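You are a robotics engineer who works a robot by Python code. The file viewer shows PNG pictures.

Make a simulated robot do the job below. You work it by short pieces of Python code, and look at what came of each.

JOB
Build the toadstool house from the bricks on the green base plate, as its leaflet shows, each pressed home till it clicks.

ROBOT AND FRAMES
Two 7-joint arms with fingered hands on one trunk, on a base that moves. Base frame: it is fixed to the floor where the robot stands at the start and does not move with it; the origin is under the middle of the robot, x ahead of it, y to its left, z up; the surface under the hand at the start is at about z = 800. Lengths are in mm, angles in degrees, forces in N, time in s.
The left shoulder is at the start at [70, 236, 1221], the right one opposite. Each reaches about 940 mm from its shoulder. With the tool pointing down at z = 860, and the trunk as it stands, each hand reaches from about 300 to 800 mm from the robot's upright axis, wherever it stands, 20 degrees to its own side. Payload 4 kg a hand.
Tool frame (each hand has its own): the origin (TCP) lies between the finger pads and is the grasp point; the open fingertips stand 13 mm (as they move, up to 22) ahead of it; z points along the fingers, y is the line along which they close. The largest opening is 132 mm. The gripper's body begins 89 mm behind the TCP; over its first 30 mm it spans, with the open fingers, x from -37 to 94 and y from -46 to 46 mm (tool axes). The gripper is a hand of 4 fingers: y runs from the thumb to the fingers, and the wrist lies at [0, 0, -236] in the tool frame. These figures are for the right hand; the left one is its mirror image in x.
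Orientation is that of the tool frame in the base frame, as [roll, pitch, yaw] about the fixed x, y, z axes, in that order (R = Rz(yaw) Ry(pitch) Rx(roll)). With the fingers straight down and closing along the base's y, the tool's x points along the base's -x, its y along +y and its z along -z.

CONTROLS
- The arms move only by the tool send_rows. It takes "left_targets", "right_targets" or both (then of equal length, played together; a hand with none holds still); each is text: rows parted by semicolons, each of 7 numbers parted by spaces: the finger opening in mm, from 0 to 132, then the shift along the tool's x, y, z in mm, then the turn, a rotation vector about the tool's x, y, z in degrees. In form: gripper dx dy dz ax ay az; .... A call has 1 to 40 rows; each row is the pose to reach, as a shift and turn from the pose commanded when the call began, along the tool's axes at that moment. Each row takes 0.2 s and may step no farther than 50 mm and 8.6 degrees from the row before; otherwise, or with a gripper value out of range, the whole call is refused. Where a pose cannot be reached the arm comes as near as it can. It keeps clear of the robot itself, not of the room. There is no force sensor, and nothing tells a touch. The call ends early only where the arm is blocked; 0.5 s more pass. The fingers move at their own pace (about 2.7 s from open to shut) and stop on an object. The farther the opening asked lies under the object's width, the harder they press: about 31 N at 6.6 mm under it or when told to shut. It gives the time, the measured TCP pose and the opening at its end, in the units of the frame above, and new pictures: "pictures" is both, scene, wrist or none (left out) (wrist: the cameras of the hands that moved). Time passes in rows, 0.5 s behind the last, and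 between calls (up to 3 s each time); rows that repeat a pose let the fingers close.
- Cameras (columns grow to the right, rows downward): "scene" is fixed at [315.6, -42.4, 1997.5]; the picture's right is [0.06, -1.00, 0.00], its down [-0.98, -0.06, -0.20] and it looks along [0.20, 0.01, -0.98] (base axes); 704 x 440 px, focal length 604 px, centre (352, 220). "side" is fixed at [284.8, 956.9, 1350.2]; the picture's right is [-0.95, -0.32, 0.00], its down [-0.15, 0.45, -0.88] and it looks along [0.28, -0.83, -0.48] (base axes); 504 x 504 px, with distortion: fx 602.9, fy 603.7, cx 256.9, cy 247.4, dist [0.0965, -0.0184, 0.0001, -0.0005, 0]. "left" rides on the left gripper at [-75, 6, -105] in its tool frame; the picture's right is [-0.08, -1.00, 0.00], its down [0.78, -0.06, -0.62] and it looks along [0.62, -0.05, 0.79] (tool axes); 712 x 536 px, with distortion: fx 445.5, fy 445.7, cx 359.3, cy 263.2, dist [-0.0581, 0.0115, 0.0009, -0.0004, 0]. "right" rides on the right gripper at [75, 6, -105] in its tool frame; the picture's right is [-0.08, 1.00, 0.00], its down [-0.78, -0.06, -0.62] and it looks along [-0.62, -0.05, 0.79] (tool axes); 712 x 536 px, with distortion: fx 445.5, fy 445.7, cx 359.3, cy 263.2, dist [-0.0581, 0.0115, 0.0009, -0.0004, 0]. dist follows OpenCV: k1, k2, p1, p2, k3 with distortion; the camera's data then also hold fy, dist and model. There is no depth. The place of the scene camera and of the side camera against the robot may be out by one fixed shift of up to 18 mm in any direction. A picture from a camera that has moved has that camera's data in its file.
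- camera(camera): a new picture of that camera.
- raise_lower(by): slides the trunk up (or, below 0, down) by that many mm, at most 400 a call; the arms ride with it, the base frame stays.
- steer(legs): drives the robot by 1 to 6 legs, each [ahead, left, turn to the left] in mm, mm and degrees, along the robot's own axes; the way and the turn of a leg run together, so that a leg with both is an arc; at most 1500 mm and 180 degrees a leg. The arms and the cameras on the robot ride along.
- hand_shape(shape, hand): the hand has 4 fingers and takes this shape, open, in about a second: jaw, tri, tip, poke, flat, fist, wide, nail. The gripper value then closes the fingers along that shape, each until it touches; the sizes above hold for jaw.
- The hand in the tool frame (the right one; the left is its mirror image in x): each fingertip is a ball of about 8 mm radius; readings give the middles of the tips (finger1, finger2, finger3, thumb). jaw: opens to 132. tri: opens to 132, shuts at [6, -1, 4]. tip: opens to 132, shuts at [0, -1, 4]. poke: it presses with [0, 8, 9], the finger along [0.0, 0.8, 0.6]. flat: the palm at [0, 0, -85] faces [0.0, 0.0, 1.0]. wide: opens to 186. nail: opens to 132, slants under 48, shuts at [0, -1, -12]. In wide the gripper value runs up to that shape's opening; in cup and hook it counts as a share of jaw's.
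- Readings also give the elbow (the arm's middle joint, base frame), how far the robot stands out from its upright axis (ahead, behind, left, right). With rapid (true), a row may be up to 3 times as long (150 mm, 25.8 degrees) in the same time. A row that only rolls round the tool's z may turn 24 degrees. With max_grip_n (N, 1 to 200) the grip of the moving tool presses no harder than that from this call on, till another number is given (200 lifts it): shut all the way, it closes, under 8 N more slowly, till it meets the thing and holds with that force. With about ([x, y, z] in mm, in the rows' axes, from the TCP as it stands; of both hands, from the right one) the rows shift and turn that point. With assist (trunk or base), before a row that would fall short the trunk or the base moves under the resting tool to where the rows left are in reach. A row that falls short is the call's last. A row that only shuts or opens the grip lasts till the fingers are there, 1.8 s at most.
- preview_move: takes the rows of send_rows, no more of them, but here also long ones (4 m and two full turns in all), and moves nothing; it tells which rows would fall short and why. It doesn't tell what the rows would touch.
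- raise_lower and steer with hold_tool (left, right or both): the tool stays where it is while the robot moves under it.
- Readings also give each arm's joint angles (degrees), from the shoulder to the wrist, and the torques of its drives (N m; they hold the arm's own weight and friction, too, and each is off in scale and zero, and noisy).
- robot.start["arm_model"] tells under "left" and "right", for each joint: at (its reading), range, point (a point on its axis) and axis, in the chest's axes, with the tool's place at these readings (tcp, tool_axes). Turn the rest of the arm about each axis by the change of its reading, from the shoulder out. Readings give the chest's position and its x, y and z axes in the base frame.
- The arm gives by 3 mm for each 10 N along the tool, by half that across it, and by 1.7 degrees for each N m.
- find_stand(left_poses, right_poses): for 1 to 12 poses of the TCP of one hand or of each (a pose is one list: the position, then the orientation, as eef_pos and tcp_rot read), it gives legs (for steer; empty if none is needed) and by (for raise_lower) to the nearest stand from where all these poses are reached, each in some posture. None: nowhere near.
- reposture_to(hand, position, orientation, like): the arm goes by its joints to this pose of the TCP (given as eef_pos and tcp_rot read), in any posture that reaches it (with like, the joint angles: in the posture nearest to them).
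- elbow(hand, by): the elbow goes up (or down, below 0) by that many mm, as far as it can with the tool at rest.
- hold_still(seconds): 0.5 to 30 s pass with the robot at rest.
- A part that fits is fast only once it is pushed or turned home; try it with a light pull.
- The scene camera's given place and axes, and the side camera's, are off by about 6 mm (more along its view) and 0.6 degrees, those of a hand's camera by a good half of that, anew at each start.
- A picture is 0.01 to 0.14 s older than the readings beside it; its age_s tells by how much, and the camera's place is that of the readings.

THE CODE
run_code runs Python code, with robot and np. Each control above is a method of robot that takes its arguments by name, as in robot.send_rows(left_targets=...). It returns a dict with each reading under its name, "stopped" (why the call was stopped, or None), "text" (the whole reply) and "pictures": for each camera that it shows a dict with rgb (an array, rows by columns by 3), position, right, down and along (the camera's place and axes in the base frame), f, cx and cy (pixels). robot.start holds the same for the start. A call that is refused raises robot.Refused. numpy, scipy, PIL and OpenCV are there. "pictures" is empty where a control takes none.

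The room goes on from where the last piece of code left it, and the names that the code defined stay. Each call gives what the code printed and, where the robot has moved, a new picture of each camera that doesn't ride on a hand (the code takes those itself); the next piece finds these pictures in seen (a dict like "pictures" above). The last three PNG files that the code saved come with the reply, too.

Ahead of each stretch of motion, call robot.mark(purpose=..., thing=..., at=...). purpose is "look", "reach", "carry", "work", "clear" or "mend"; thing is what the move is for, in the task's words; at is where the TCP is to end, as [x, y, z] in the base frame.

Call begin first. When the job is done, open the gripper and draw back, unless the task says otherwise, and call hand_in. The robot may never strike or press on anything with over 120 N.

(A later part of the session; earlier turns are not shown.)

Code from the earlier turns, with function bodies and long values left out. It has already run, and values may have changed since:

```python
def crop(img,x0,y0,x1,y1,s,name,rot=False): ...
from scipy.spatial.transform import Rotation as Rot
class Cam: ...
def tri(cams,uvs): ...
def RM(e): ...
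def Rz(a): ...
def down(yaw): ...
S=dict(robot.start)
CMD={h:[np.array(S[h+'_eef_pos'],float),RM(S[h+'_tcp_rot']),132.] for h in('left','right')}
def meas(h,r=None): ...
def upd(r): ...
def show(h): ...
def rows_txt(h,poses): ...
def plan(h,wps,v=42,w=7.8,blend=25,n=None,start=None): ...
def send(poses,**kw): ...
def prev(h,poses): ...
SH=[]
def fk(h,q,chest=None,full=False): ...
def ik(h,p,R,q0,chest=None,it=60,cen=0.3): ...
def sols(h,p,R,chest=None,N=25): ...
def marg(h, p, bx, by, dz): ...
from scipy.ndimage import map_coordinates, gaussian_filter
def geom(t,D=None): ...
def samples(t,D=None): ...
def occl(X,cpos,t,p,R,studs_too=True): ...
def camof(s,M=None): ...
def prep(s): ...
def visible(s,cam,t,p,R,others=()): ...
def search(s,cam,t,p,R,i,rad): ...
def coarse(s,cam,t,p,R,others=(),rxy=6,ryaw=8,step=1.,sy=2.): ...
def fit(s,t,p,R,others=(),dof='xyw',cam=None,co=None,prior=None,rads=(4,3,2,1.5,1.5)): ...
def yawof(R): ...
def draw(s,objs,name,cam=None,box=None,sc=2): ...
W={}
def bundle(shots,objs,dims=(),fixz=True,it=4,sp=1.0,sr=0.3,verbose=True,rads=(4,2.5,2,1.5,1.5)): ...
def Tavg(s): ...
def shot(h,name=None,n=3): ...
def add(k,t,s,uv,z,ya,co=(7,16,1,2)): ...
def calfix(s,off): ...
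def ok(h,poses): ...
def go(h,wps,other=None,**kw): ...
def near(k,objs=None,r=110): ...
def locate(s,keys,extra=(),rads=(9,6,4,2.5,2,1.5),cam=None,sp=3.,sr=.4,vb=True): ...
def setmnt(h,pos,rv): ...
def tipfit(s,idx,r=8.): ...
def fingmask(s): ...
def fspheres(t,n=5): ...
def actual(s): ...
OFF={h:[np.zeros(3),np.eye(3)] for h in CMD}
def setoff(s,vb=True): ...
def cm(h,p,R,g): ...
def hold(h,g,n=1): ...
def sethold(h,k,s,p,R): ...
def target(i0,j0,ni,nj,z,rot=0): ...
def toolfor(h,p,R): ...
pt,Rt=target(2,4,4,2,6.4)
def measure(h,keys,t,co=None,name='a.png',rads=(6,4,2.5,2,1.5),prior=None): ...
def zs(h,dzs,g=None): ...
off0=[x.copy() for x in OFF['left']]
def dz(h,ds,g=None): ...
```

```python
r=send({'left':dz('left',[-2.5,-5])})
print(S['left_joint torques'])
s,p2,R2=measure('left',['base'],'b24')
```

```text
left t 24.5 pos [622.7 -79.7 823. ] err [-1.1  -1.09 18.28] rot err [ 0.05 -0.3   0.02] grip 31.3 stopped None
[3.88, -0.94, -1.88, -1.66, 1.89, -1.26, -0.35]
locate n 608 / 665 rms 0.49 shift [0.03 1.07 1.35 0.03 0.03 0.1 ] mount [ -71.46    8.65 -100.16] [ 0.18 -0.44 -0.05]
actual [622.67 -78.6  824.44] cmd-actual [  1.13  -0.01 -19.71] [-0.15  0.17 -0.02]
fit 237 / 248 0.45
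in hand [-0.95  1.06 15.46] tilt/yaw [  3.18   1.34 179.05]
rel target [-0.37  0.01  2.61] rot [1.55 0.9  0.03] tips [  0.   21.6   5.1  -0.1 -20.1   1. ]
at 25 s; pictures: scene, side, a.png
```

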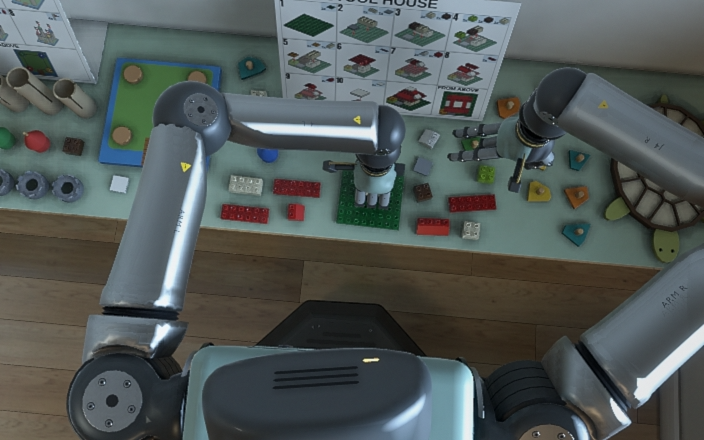

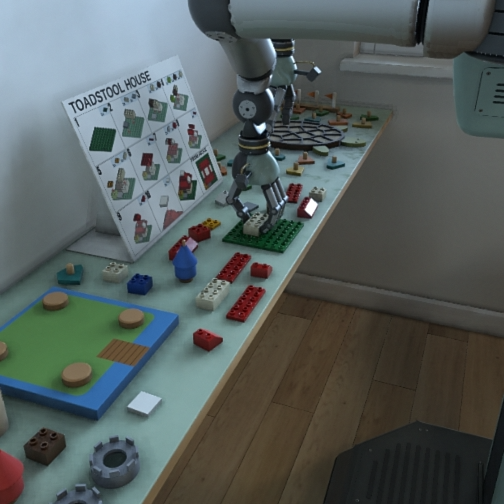

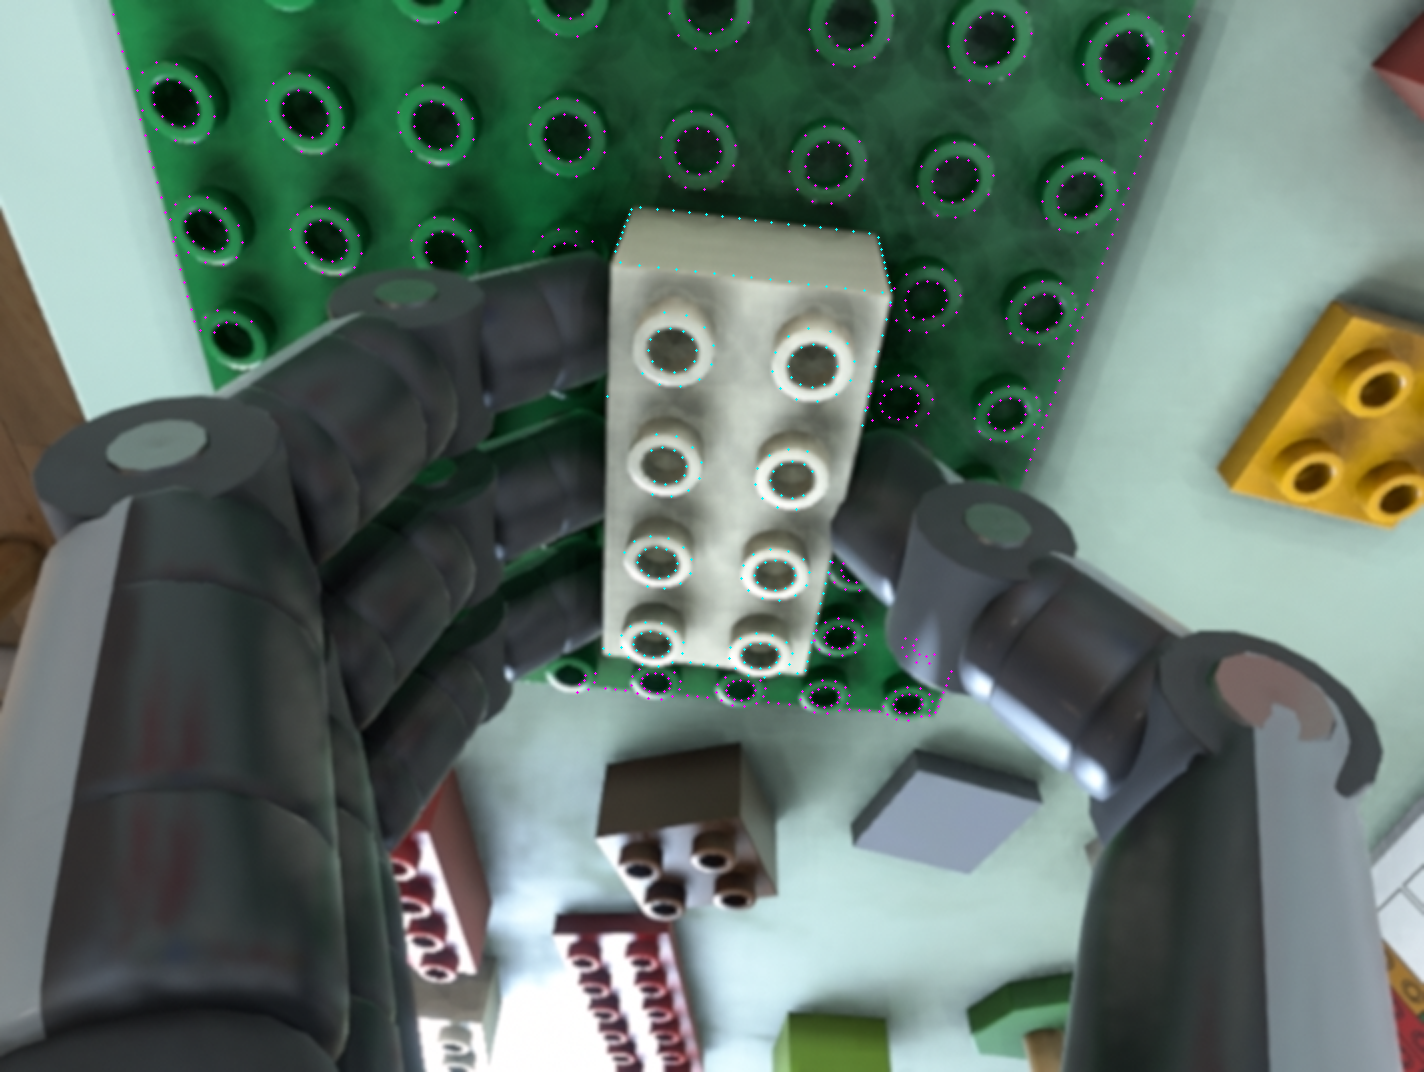

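```python
print('cmd z',CMD['left'][0][2], 'neutral cmd z for this height',824.5+off0[0][2])
zt=824.5+off0[0][2]+3.5
d=zt-CMD['left'][0][2]
r=send({'left':dz('left',[d*.4,d*.8,d])})
print(S['left_joint torques'])
s,p2,R2=measure('left',['base'],'b24')
locate(s,['yel','br_a','gtile','p3'])
```

```text
cmd z 804.7222353719145 neutral cmd z for this height 822.7263864959476
left t 25.5 pos [621.6 -78.  826.5] err [-2.2   0.61  0.27] rot err [-0.03  0.1  -0.08] grip 30.1 stopped None
[20.27, 0.46, 9.53, -0.4, 0.27, -0.18, -0.24]
locate n 602 / 661 rms 0.50 shift [ 0.73 -1.59 -0.16  0.84  0.36 -0.06] mount [-68.85   7.8  -98.65] [-0.18 -1.24  0.08]
actual [622.52 -78.58 825.54] cmd-actual [ 1.27 -0.02  0.68] [-0.83 -0.38  0.12]
fit 237 / 250 0.48
in hand [-0.74  0.74 16.6 ] tilt/yaw [  3.76   0.6  179.17]
rel target [-0.35 -0.01  2.59] rot [1.54 0.82 0.02] tips [  0.   21.6   5.1  -0.3 -20.8   2.5]
locate n 697 / 818 rms 0.60 shift [ 0.07  0.05 -0.13 -0.03 -0.07  0.07] mount [-70.45   8.53 -98.67] [ 0.28 -0.38 -0.02]
at 26 s; pictures: scene, side, a.png
```

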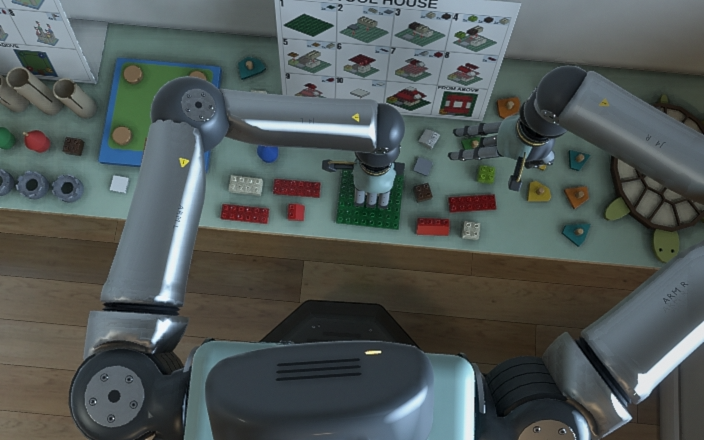

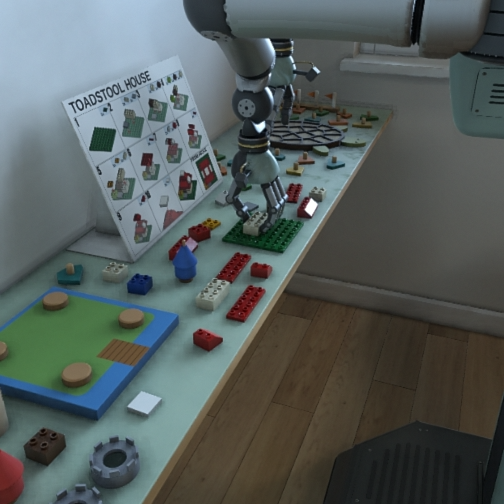

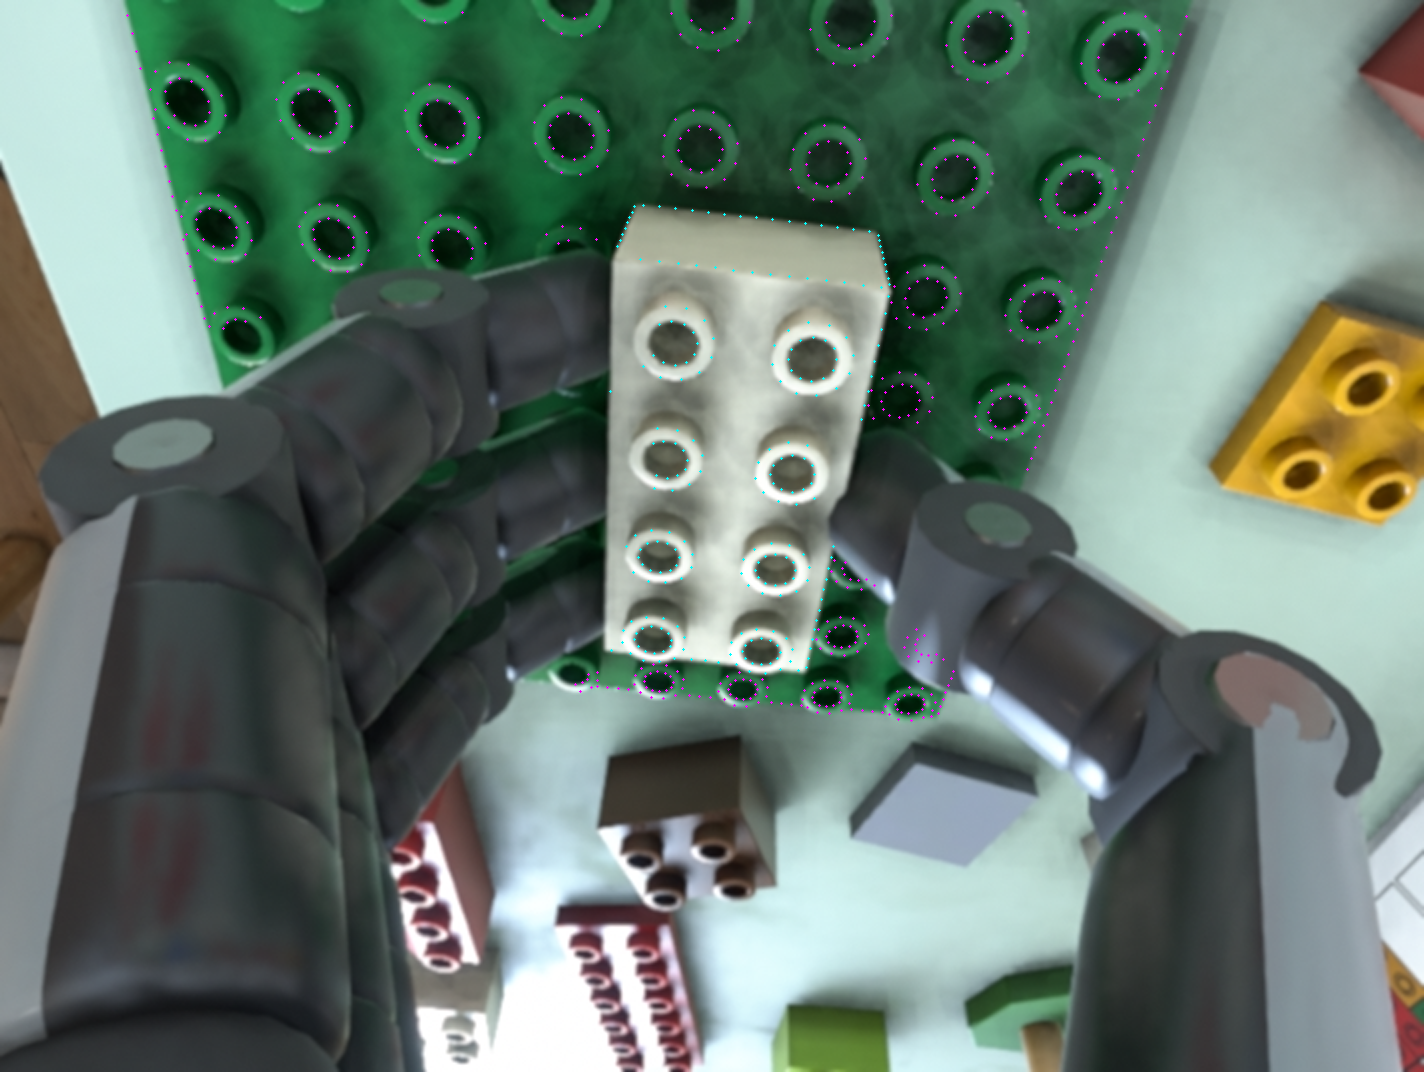

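```python
OFF['left']=[x.copy() for x in off0]
robot.mark(purpose='work',thing='press white 2x4 brick home from the top',at=[621.7,-78.4,841])
ya=yawof(Rt)+180
pl=dz('left',[-4])+dz('left',[-4],38)
pl+=[cm('left',[pt[0]-.8,pt[1],z],down(ya),g) for z,g in((832,38),(843,38),(851,30),(852,0),(852,0))]
r=send({'left':pl})
s=shot('left'); print(s['tips'])
W['w24a']=['b24',pt+[0,0,2.6],Rt.copy()]
locate(s,['yel','br_a','gtile','p3','base']); setoff(s)
locate(s,['base']); setoff(s)
def chk(s,k,vb=True,co=None):
    t,p,R=W[k]; p2,R2,inf=fit(s,t,p,R,others=near(k),cam=s['cam'],dof='xyzuvw',co=co,rads=(6,4,3,2,1.5,1.5),prior=[3,3,3,3,3,3])
    RB=W['base'][2]; print(k,'rel target',RB.T@(p2-pt),'rot',RB.T@Rot.from_matrix(R2@Rt.T).as_rotvec(degrees=True),inf['n'],inf['rms']); return p2,R2
p2,R2=chk(s,'w24a')
draw(s,[W['base'],['b24',p2,R2]],'a.png',cam=s['cam'])
```

```text
left t 28.0 pos [620.4 -77.8 851.1] err [-2.17  0.13  0.87] rot err [-0.54  0.05 -0.21] grip 22.3 stopped None
[[-23.4  17.9   5.6]
 [  0.   18.    5.4]
 [ 22.2  17.5   5.4]
 [  0.1 -20.    2.6]]
locate n 1367 / 1537 rms 0.64 shift [ 0.98 -0.7   1.23  0.11  0.2  -0.03] mount [ -69.75    7.58 -100.02] [ 0.01 -0.51  0.08]
actual [621.44 -77.8  851.78] cmd-actual [ 1.14 -0.14 -1.55] [ 0.32 -0.2   0.21]
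locate n 619 / 644 rms 0.41 shift [ 0.56 -0.59  1.38  0.06 -0.   -0.14] mount [ -69.84    8.   -100.18] [ 0.21 -0.47  0.19]
actual [621.22 -77.78 852.01] cmd-actual [ 1.35 -0.15 -1.79] [ 0.37 -0.    0.32]
w24a rel target [-0.48 -0.05  2.89] rot [1.49 0.98 0.  ] 239 0.49
at 28 s; pictures: scene, side, a.png
```

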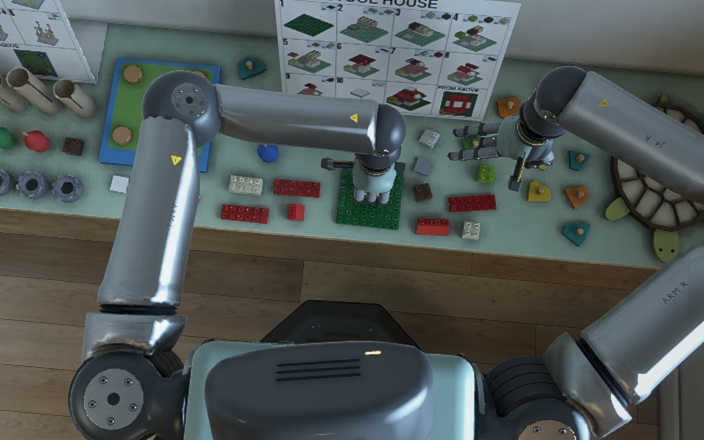

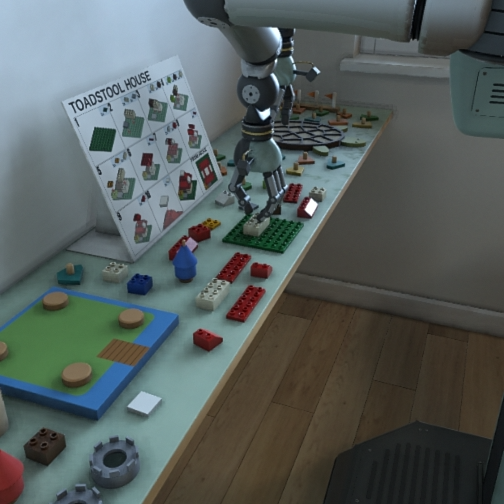

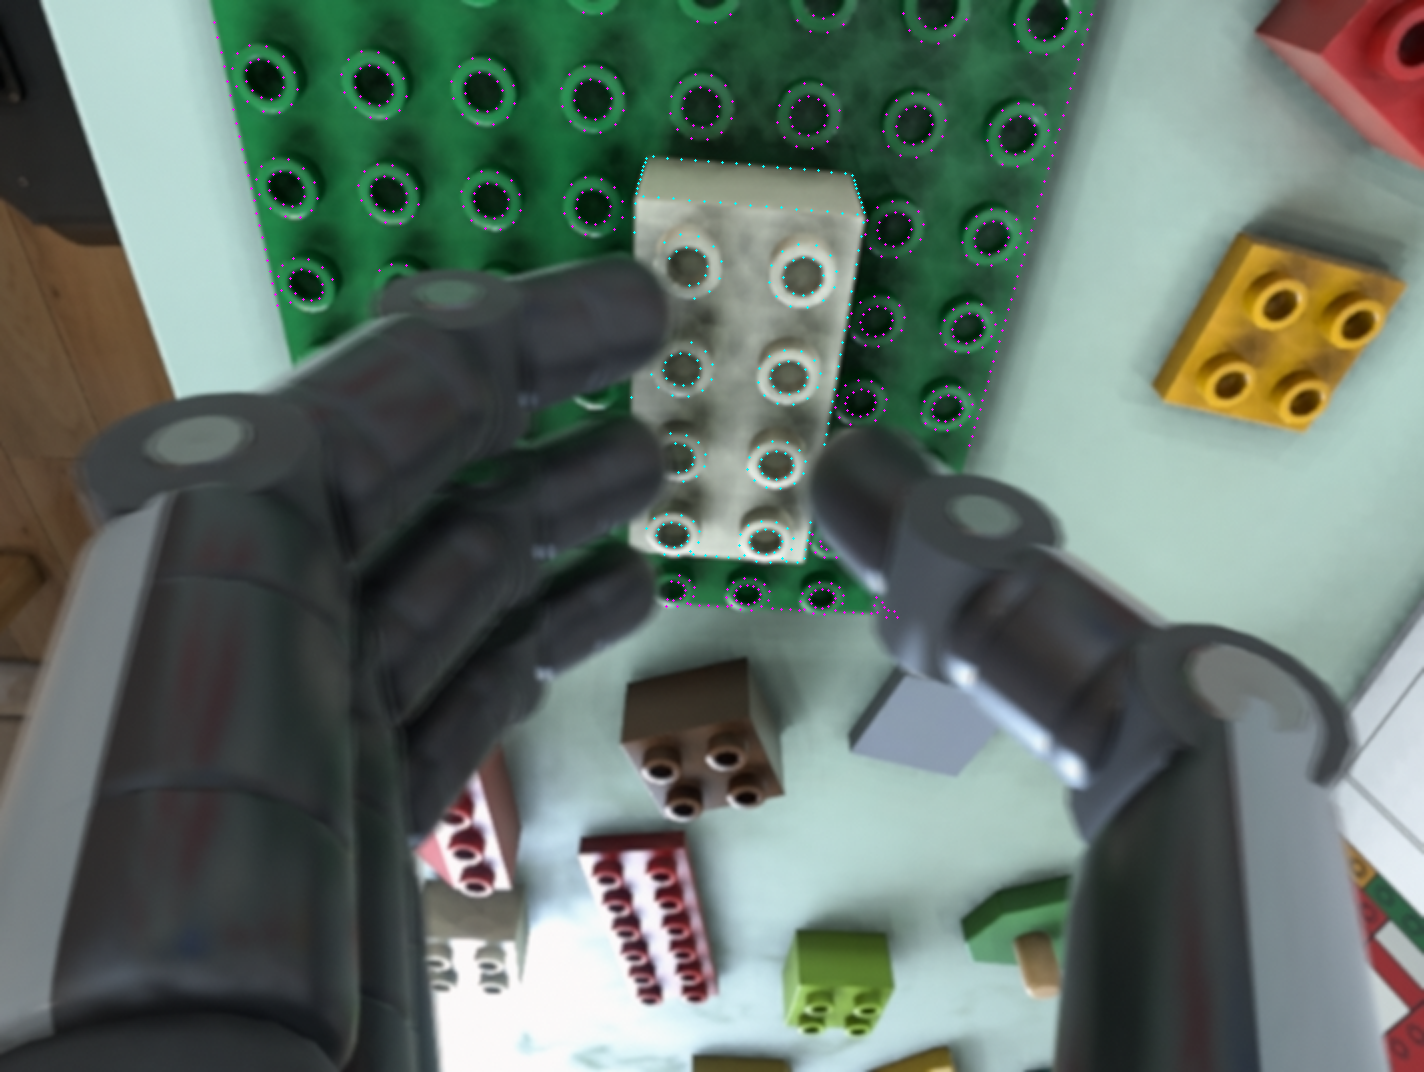

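```python
print(S['left_grip_width']); s_=shot('left',n=1); print(s_['tips'],s_['g'])
RB=W['base'][2]
pc=pt+RB@np.array([-1,8,0])
pl=[cm('left',[pc[0],pc[1],z],down(ya),0) for z in (849,845,840,835,830)]
r=send({'left':pl})
def look(h,k,keys=('base',),name='a.png',co=None,keep=True):
    s=shot(h); o=[x.copy() for x in OFF[h]]
    locate(s,list(keys),rads=(6,4,2.5,2,1.5)); setoff(s)
    print('force ~ %.0f N'%((o[0][2]-OFF[h][0][2])/.3),'tips',s['tips'][[1,3]].ravel(),'tq',S[h+'_joint torques'])
    if keep: OFF[h]=o
    p2,R2=chk(s,k,co=co)
    if name: draw(s,[W[q] for q in keys]+[[W[k][0],p2,R2]],name,cam=s['cam'])
    return s,p2,R2
s,p2,R2=look('left','w24a')
```

```text
22.3
[[-23.4  17.9   5.6]
 [  0.   18.    5.4]
 [ 22.2  17.5   5.4]
 [  0.1 -20.    2.6]] 22.3
left t 30.3 pos [629.1 -79.2 839.6] err [-1.47 -1.54 11.39] rot err [-0.17 -0.01  0.1 ] grip 0.0 stopped None
locate n 578 / 742 rms 0.43 shift [ 1.54  1.05  1.75  0.1   0.09 -0.17] mount [ -71.53    7.11 -100.55] [ 0.11 -0.51  0.22]
actual [630.61 -77.83 840.45] cmd-actual [ -0.05   0.17 -12.24] [ 0.1  -0.06  0.09]
force ~ 35 N tips [-0.4  8.6  5.3 -0.5 -3.5  1.6] tq [9.69, -0.95, 3.93, -2.04, 1.65, -0.81, -0.38]
w24a rel target [-0.36 -0.23  1.07] rot [-0.04  0.54 -0.52] 59 0.56
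at 30 s; pictures: scene, side, a.png
```

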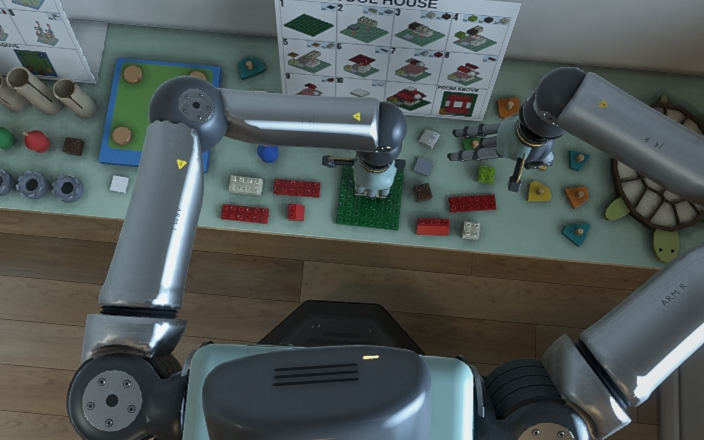

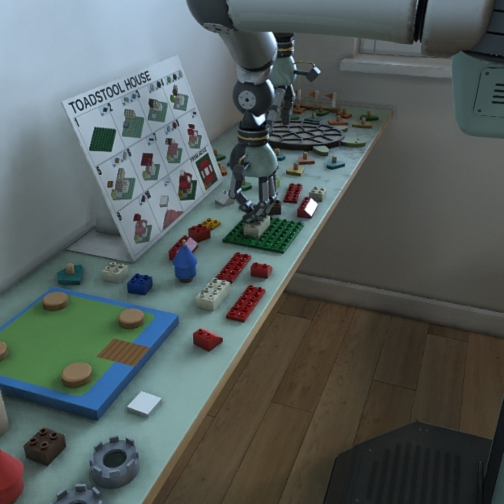

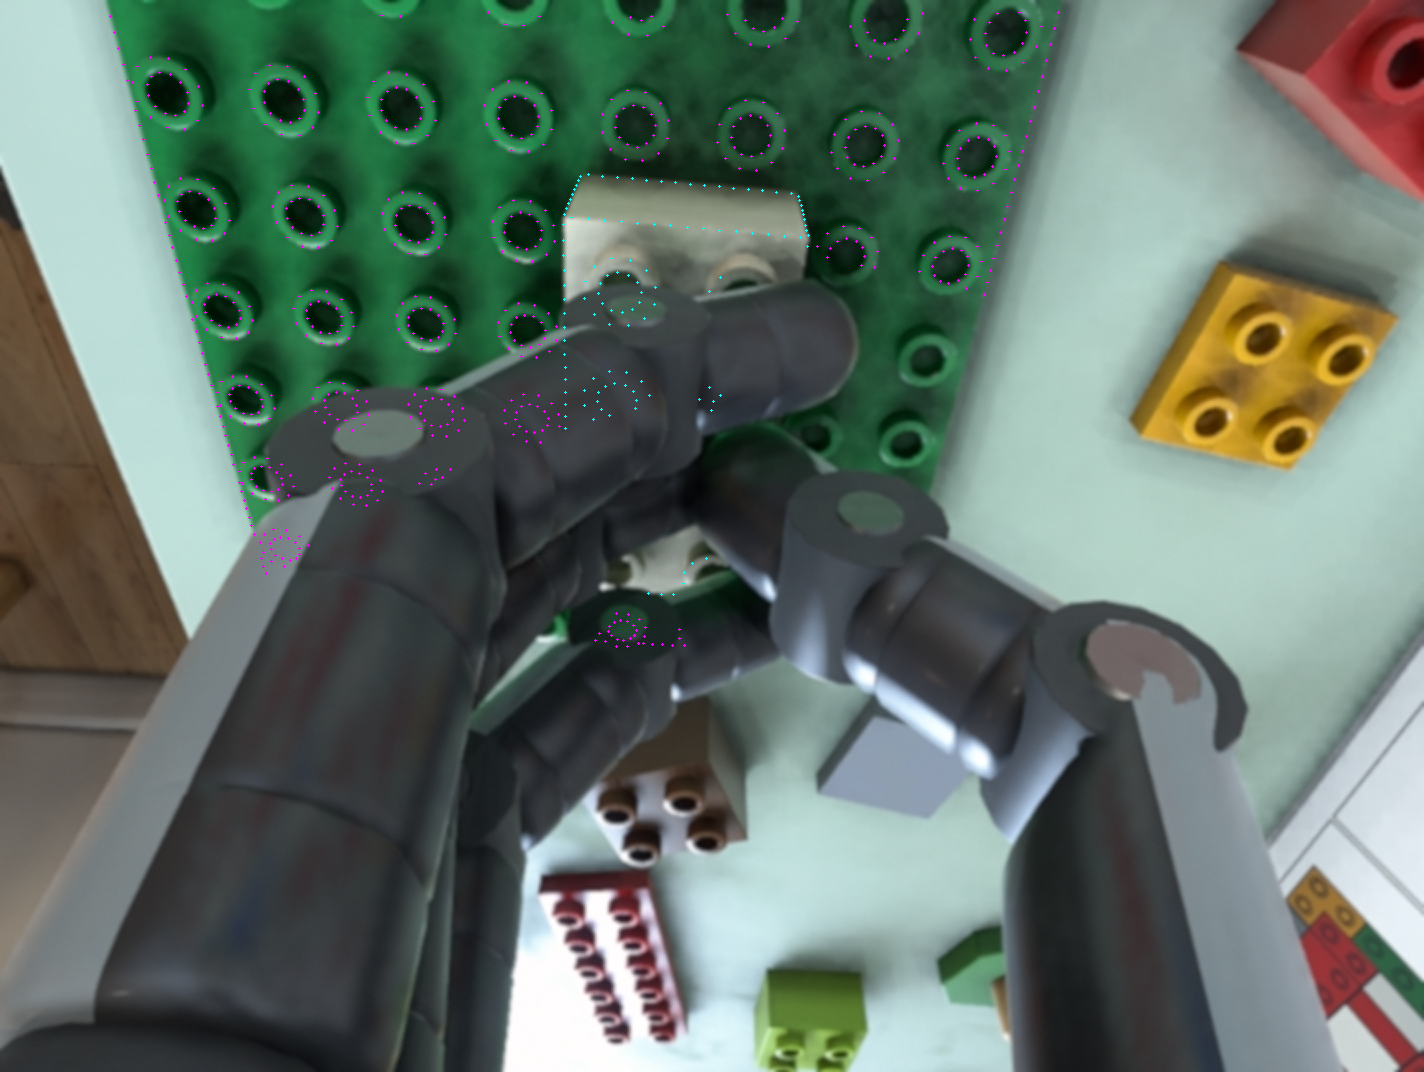

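```python
r=send({'left':dz('left',[-3,-6.5])})
W['w24a']=['b24',pt+[0,0,.5],Rt.copy()]
s,p2,R2=look('left','w24a'); print(s['tips'])
```

```text
left t 31.2 pos [629.5 -77.5 837.4] err [-1.07  0.16 15.69] rot err [-0.27 -0.01  0.1 ] grip 0.0 stopped None
locate n 554 / 745 rms 0.41 shift [ 1.29  0.23  1.65  0.08  0.04 -0.19] mount [ -70.7     7.32 -100.45] [ 0.17 -0.48  0.24]
actual [630.14 -77.81 839.45] cmd-actual [  0.43   0.15 -17.73] [ 0.14 -0.03  0.14]
force ~ 53 N tips [ 0.4  7.3  3.6 -0.1 -5.3  3. ] tq [6.52, -1.51, 0.8, -1.45, 2.13, -1.21, -0.3]
w24a rel target [-0.3  -0.04  0.39] rot [ 0.15  0.28 -0.1 ] 60 0.72
[[-23.3  -2.8   0.9]
 [  0.4   7.3   3.6]
 [ 22.   -2.8   0.4]
 [ -0.1  -5.3   3. ]]
at 31 s; pictures: scene, side, a.png
```

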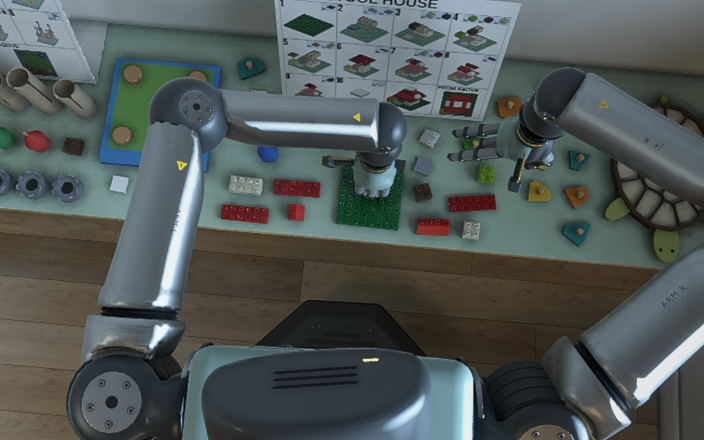

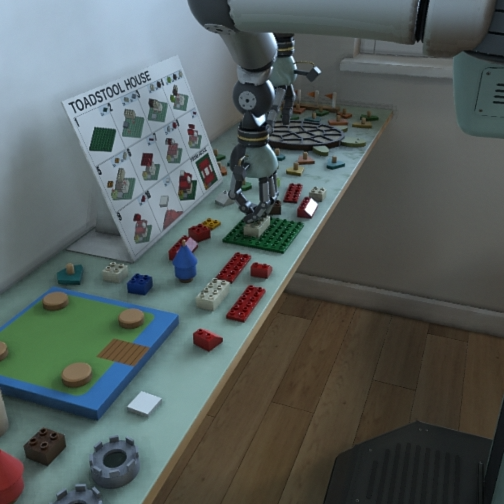

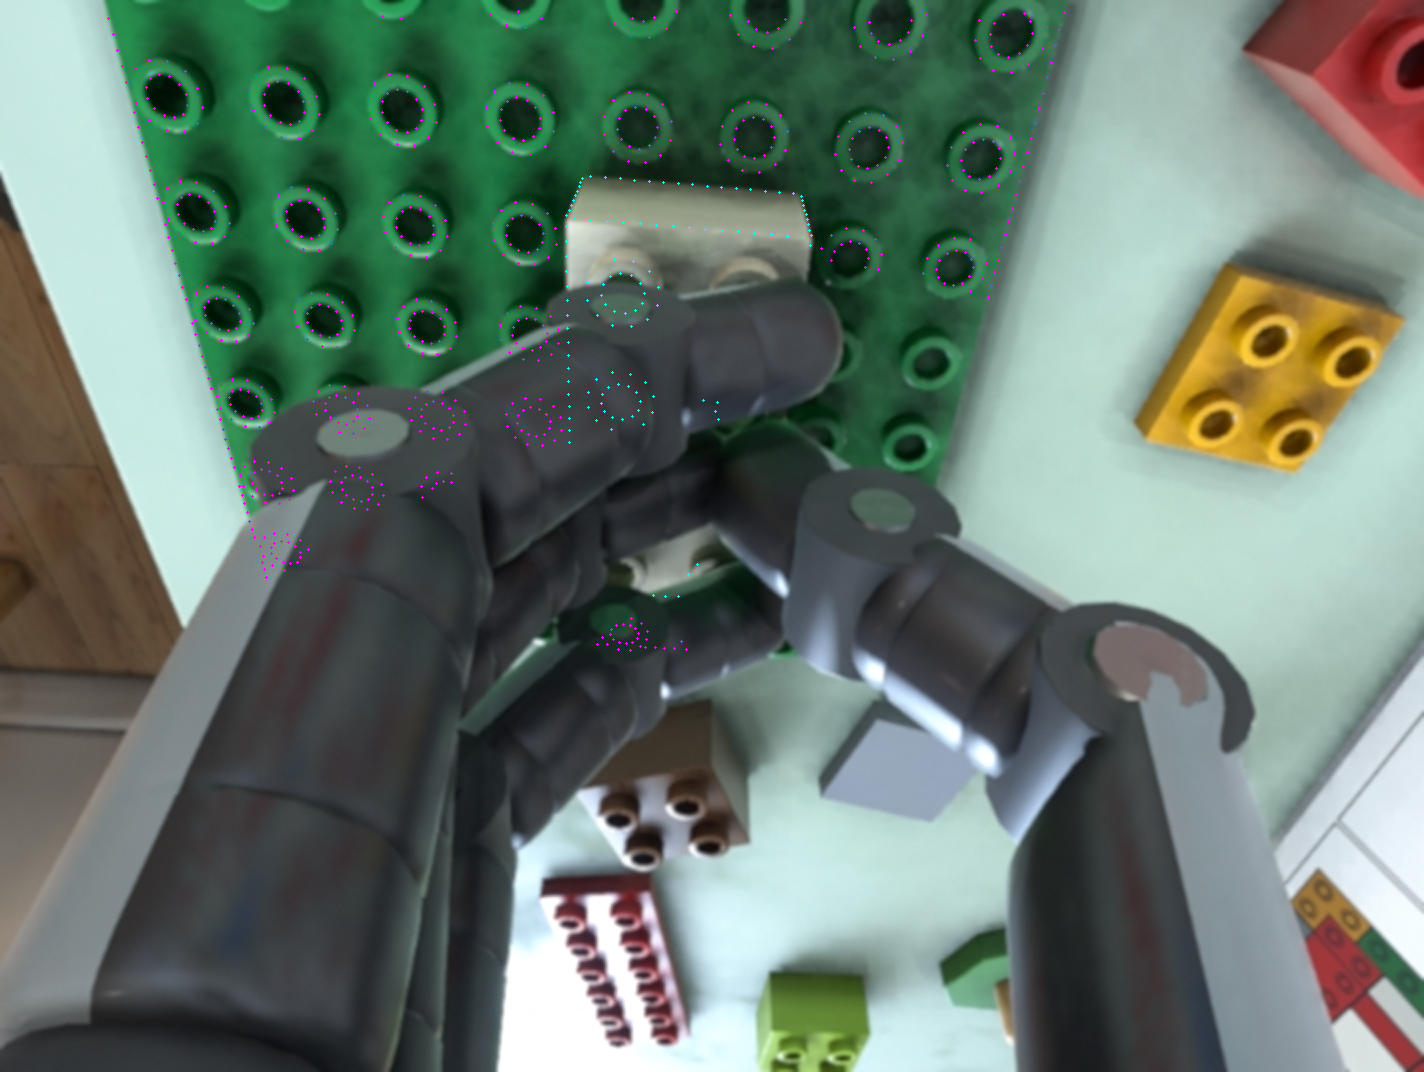

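```python
robot.mark(purpose='clear',thing='white 2x4 brick',at=[625,-70,870])
pl=[cm('left',[pc[0],pc[1],z],down(ya),g) for z,g in ((834,0),(846,0),(856,46))]+[cm('left',[pc[0]-2,pc[1]+y,z],down(ya),46) for y,z in ((5,863),(10,868),(12,870))]
r=send({'left':pl})
s,p2,R2=look('left','w24a',keep=False)
```

```text
left t 32.8 pos [627.  -66.2 869.9] err [-1.57 -0.54  1.69] rot err [-0.18 -0.21  0.2 ] grip 45.6 stopped None
locate n 954 / 971 rms 0.37 shift [ 1.   -0.13  1.01  0.07 -0.03 -0.12] mount [-70.32   7.59 -99.81] [ 0.24 -0.48  0.17]
actual [627.89 -66.24 870.62] cmd-actual [ 0.68  0.58 -2.4 ] [ 0.05  0.12 -0.02]
force ~ 2 N tips [ -0.1  30.9   6.5   0.3 -31.5   3.9] tq [19.49, 1.31, 8.83, -1.31, 0.31, -0.19, -0.32]
w24a rel target [-0.75 -0.04  1.09] rot [0.06 0.57 0.01] 300 0.51
at 33 s; pictures: scene, side, a.png
```

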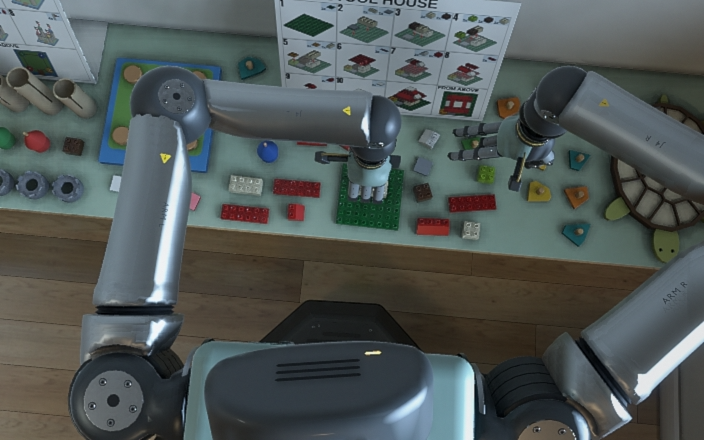

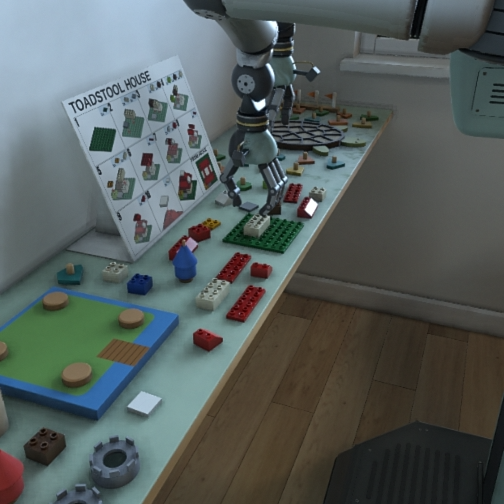

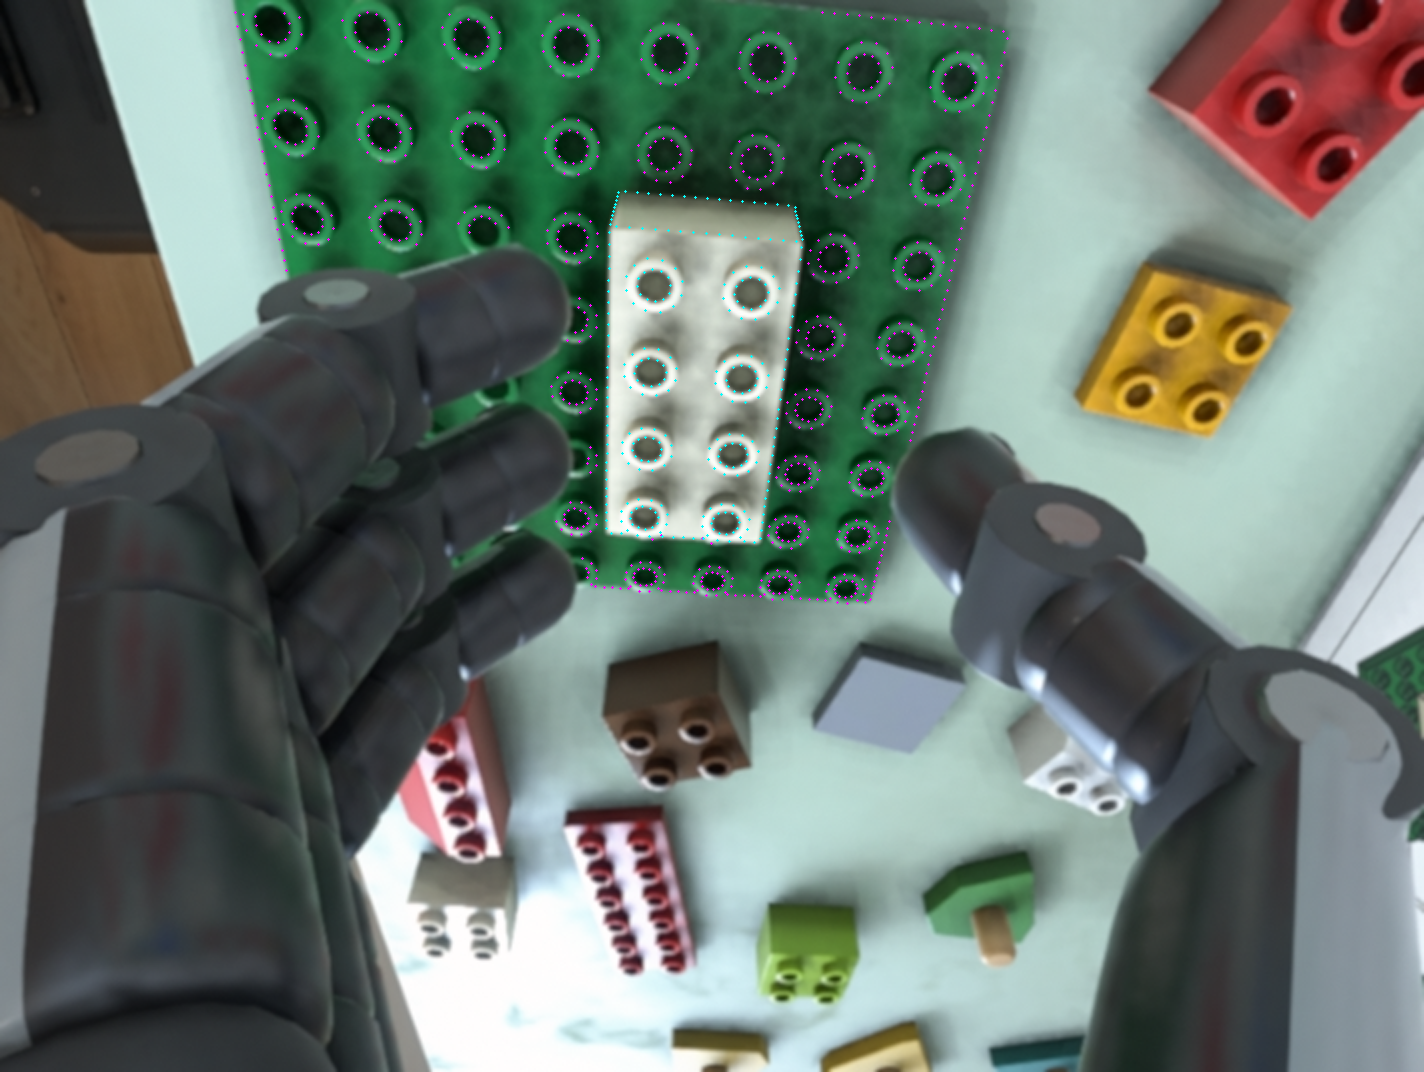

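```python
for dof in('z','zuv','xyz'):
    p2,R2,inf=fit(s,'b24',pt,Rt,cam=s['cam'],dof=dof); print(dof,RB.T@(p2-pt),RB.T@Rot.from_matrix(R2@Rt.T).as_rotvec(degrees=True),inf['rms'])
# residuals by kind, brick on nominal grid
def bykind(s,t,p,R,others=()):
    i=visible(s,s['cam'],t,p,R,others); uv,n,w=search(s,s['cam'],t,p,R,i,2.5); Pt,Tn,K,F=samples(t); X=Pt[i]@R.T+p
    e=((uv-s['cam'].proj(X))*n).sum(1)
    for k in(1,2): print(' kind',k,np.average(e[K[i]==k],weights=w[K[i]==k]).round(2),end='')
    print()
    ed={}
    for j in range(len(i)):
        if K[i[j]] in(0,3): ed.setdefault(tuple(F[i[j]]),[]).append((*(n[j]*e[j]),w[j]))
    for k,v in ed.items(): v=np.array(v); print('  edge',[int(x) for x in k],len(v),np.average(v[:,:2],axis=0,weights=v[:,2]+1e-6),v[:,2].mean().round(2))
bykind(s,'b24',pt,Rt); bykind(s,*W['base'],others=[['b24',pt,Rt]])
draw(s,[W['base'],['b24',pt,Rt]],'a.png',cam=s['cam'],box=(260,50,480,310),sc=5)
```

```text
z [0.   0.   0.15] [0. 0. 0.] 0.59
zuv [0.   0.   0.27] [ 0.13 -0.15 -0.  ] 0.58
xyz [-0.45 -0.07  0.97] [0. 0. 0.] 0.53
 kind 1 -0.01 kind 2 -0.09
  edge [0, 2] 15 [ 0.06 -0.7 ] 0.5
  edge [0, 3] 9 [ 0.45 -0.11] 1.0
  edge [0, 4] 15 [-0.06  0.8 ] 0.73
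  edge [1, 4] 9 [-0.07  1.08] 1.0
  edge [4, 3] 31 [0.97 0.14] 1.0
  edge [0, 5] 9 [-0.54 -0.15] 1.0
  edge [5, 4] 31 [-0.9  -0.01] 1.0
 kind 1 -0.02 kind 2 0.09
  edge [0, 4] 16 [ 0.03 -0.3 ] 0.6
  edge [1, 4] 21 [ 0.02 -0.31] 0.96
  edge [4, 3] 53 [-0.17 -0.04] 0.8
  edge [5, 4] 23 [ 0.52 -0.1 ] 1.0
at 33 s; pictures: a.png
```

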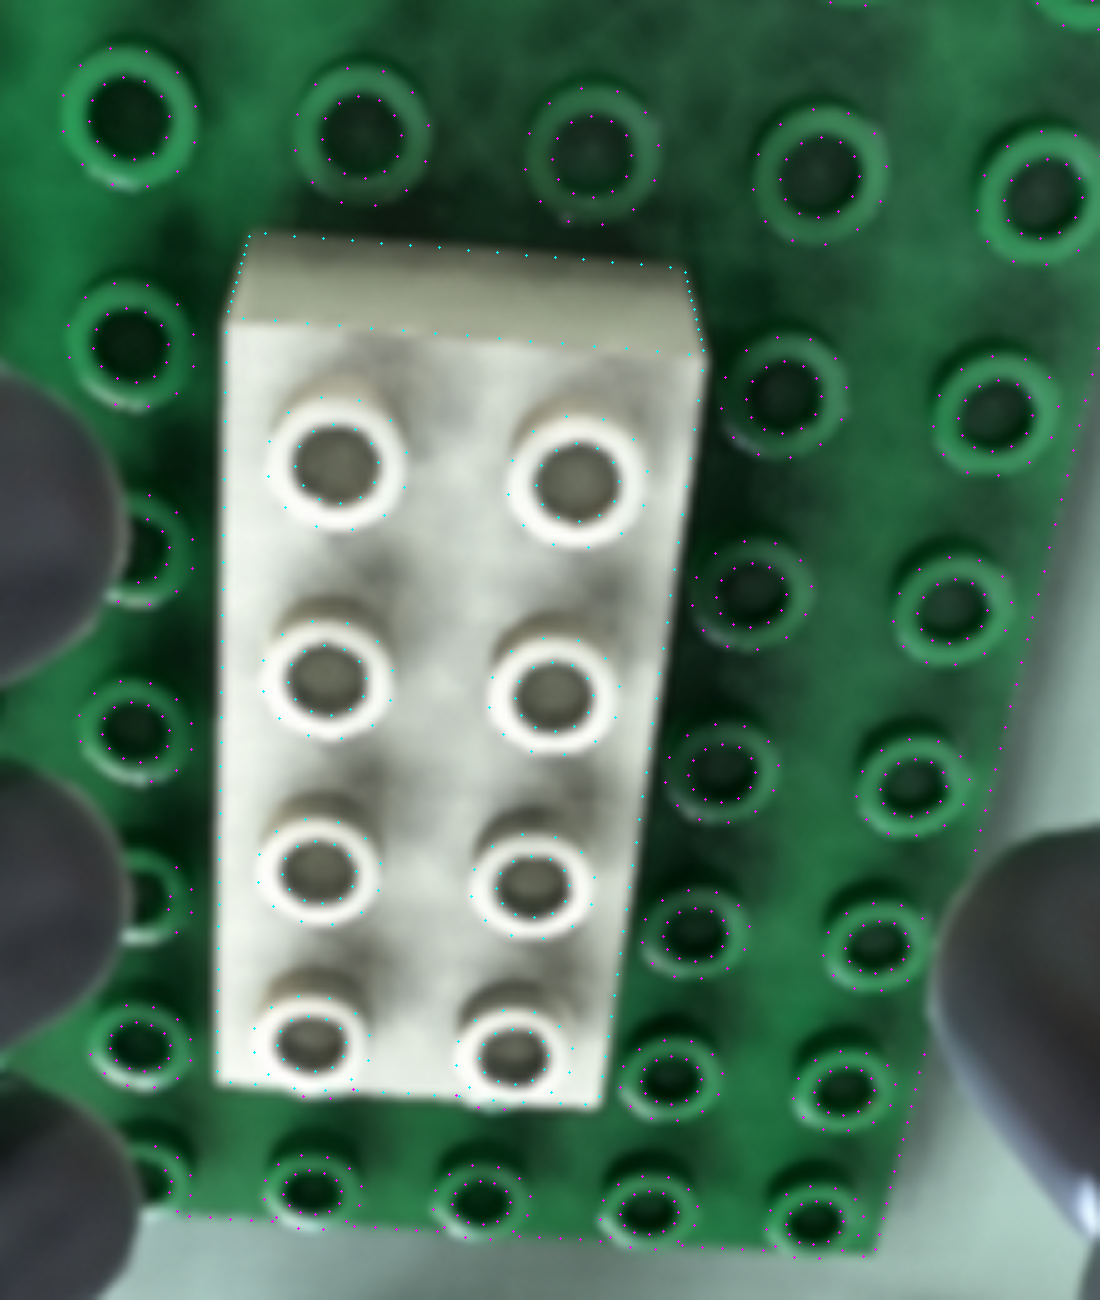

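```python
GAM=2.2
def search(s,cam,t,p,R,i,rad):
    if s.get('gam')!=GAM:
        s['lin']=np.stack([gaussian_filter((s['p']['rgb'][...,k].astype(np.float32)/255)**GAM,0.6) for k in range(3)],-1); s['gam']=GAM
    Pt,Tn,K,F=samples(t); X=Pt[i]@R.T+p; uv=cam.proj(X); tg=cam.proj(X+Tn[i]@R.T*.2)-uv; tg/=np.linalg.norm(tg,axis=1)[:,None]
    n=np.c_[tg[:,1],-tg[:,0]]
    out=cam.proj(X+np.cross(Tn[i],[0,0,1])@R.T*.2)-uv; n*=np.where(((out*n).sum(1)<0)&((K[i]==1)|(K[i]==2)),-1,1)[:,None]
    o=np.arange(-rad-1,rad+1.01,.25); pr=0
    for w in(-.8,0,.8):
        q=uv[:,None]+n[:,None]*o[None,:,None]+tg[:,None]*w
        pr=pr+np.stack([map_coordinates(s['lin'][...,k],[q[...,1],q[...,0]],order=1,mode='nearest') for k in range(3)],-1)/3
    m=pr.mean(1,keepdims=True); m=.6*m+.4*m.mean(2,keepdims=True)+.01
    pr=pr*(128/GAM)*m**(0.5/GAM-1)
    g=(pr[:,4:]-pr[:,:-4]); o=o[2:-2]; mag=np.linalg.norm(g,axis=2); gs=g.sum(2)/1.732
    k=K[i][:,None]; mag=np.where(k==1,np.maximum(gs,0),np.where(k==2,np.maximum(-gs,0),mag))
    pk=np.zeros_like(mag); pk[:,1:-1]=mag[:,1:-1]*((mag[:,1:-1]>=mag[:,:-2])&(mag[:,1:-1]>=mag[:,2:]))
    j=np.clip((pk*np.exp(-.5*(o/(rad*.7))**2)).argmax(1),1,len(o)-2); a=np.arange(len(i))
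    y0,y1,y2=mag[a,j-1],mag[a,j],mag[a,j+1]; off=o[j]+.25*np.clip(.5*(y0-y2)/(y0-2*y1+y2-1e-9),-.5,.5)
    w=np.clip((pk[a,j]-1.5)/8,0,1)*np.where(K[i]==3,.4,1)
    return uv+n*off[:,None],n,w
for GAM in(1.,2.2):
    print('gam',GAM); locate(s,['base'],extra=[['b24',pt,Rt]],cam=s['cam'],rads=(2,1.5))
    bykind(s,'b24',pt,Rt); bykind(s,*W['base'],others=[['b24',pt,Rt]])
for q in SH: print(q['id'],q['h'],q['T'][0],end=' | ')
```

```text
gam 1.0
locate n 961 / 972 rms 0.38 shift [-0.03 -0.16  0.03  0.06 -0.01  0.  ] mount [-70.16   7.62 -99.84] [ 0.24 -0.54  0.16]
 kind 1 0.2 kind 2 -0.18
  edge [0, 2] 15 [ 0.05 -0.56] 0.4
  edge [0, 3] 9 [ 0.27 -0.06] 1.0
  edge [0, 4] 15 [-0.06  0.81] 0.83
  edge [1, 4] 9 [-0.04  0.67] 1.0
  edge [4, 3] 31 [0.61 0.09] 1.0
  edge [0, 5] 9 [-0.25 -0.07] 1.0
  edge [5, 4] 31 [-0.6  -0.01] 1.0
 kind 1 0.21 kind 2 -0.01
  edge [0, 4] 16 [ 0.05 -0.42] 0.81
  edge [1, 4] 21 [ 0.02 -0.31] 1.0
  edge [4, 3] 53 [-0.08 -0.02] 0.95
  edge [5, 4] 23 [ 0.35 -0.07] 1.0
gam 2.2
locate n 940 / 968 rms 0.59 shift [ 0.11  0.07 -0.2  -0.03  0.04 -0.01] mount [-70.24   7.52 -99.64] [ 0.21 -0.5   0.17]
 kind 1 0.59 kind 2 -0.28
  edge [0, 2] 15 [ 0.01 -0.11] 0.4
  edge [0, 3] 9 [-0.31  0.07] 1.0
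  edge [0, 4] 15 [-0.06  0.7 ] 0.83
  edge [1, 4] 9 [ 0.   -0.03] 1.0
  edge [4, 3] 31 [-0. -0.] 1.0
  edge [0, 5] 9 [0.19 0.05] 1.0
  edge [5, 4] 31 [0.19 0.  ] 1.0
 kind 1 0.73 kind 2 -0.24
  edge [0, 4] 16 [ 0.06 -0.59] 0.7
  edge [1, 4] 21 [ 0.02 -0.25] 0.99
  edge [4, 3] 53 [0.02 0.  ] 0.85
  edge [5, 4] 23 [ 0.17 -0.03] 1.0
0 right [ 532.16 -201.9  1083.12] | 1 right [ 532.16 -201.9  1083.12] | 2 right [ 480.04 -175.71 1000.16] | 3 right [ 642.09 -205.82  999.09] | 4 left [ 556.07   87.43 1082.09] | 5 left [666.32  51.92 872.75] | 6 right [ 655.24 -319.54  951.18] | 7 left [668.1   51.22 818.94] | 8 left [622.59 -80.   835.55] | 9 left [622.14 -79.94 826.03] | 10 left [621.77 -80.09 824.82] | 11 left [622.16 -79.7  823.34] | 12 left [622.57 -79.73 823.12] | 13 left [622.48 -78.45 826.76] | 14 left [620.84 -77.28 850.7 ] | 15 left [620.78 -77.33 850.65] | 16 left [629.44 -79.04 838.84] | 17 left [629.15 -78.15 837.89] | 18 left [626.98 -66.21 869.68] |
at 33 s; pictures: none, as the robot has not moved
```

```python
GAM=2.2
W2={k:[v[0],v[1].copy(),v[2].copy()] for k,v in W.items() if k in('base','w22a','br_a','lime','gtile','yel','p3','rs4b','ws1','r22','p1','rs4a','rs2a')}
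W2['w24a']=['b24',np.array([667.9,52.6,800.]),Rz(-81.8)]
shs=[SH[i] for i in(1,2,3,5,6)]
for q in shs: q.pop('f',None); prep(q)
bundle(shs,W2,dims=('H','h','sh','ro','ri','gap','toe','flat','hb'),it=3,rads=(2.5,2,1.5))
```

```text
rms 0.23866653307823055 {'H': np.float64(18.92), 'h': np.float64(6.12), 'sh': np.float64(4.22), 'ro': np.float64(4.59), 'ri': np.float64(2.89), 'gap': np.float64(0.48), 'toe': np.float64(6.9), 'flat': np.float64(15.93), 'hb': np.float64(6.2)}
1 right cam in tool [  74.      7.89 -104.99] [ 0.15  0.18 -0.09]
2 right cam in tool [  75.47    7.01 -104.75] [-0.1  -0.04 -0.05]
3 right cam in tool [  75.12    7.04 -105.44] [-0.13  0.01  0.03]
5 left cam in tool [-70.44   8.88 -99.6 ] [ 0.19 -0.43  0.09]
6 right cam in tool [  76.16    5.9  -105.07] [-0.05 -0.05 -0.01]
base [605.08 -77.33 800.  ] -93.11
w22a [ 544.97 -282.97  800.  ] -93.82
br_a [ 617.63 -183.12  800.  ] -71.27
lime [ 664.09 -312.05  800.  ] -94.48
gtile [ 675.09 -182.8   800.  ] -108.81
yel [720.99 -74.98 800.  ] -101.08
p3 [ 602.94 -286.37  800.  ] -82.67
rs4b [ 547.94 -206.45  800.  ] -88.52
ws1 [ 734.73 -191.96  800.  ] 151.2
r22 [721.05 -19.64 800.  ] -120.55
p1 [612.79  74.18 800.  ] -91.44
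rs2a [560.77  71.1  800.  ] 0.81
rs4a [723.12  50.28 800.  ] -89.67
w24a [667.9   52.63 800.  ] -81.77
at 33 s; pictures: none, as the robot has not moved
```

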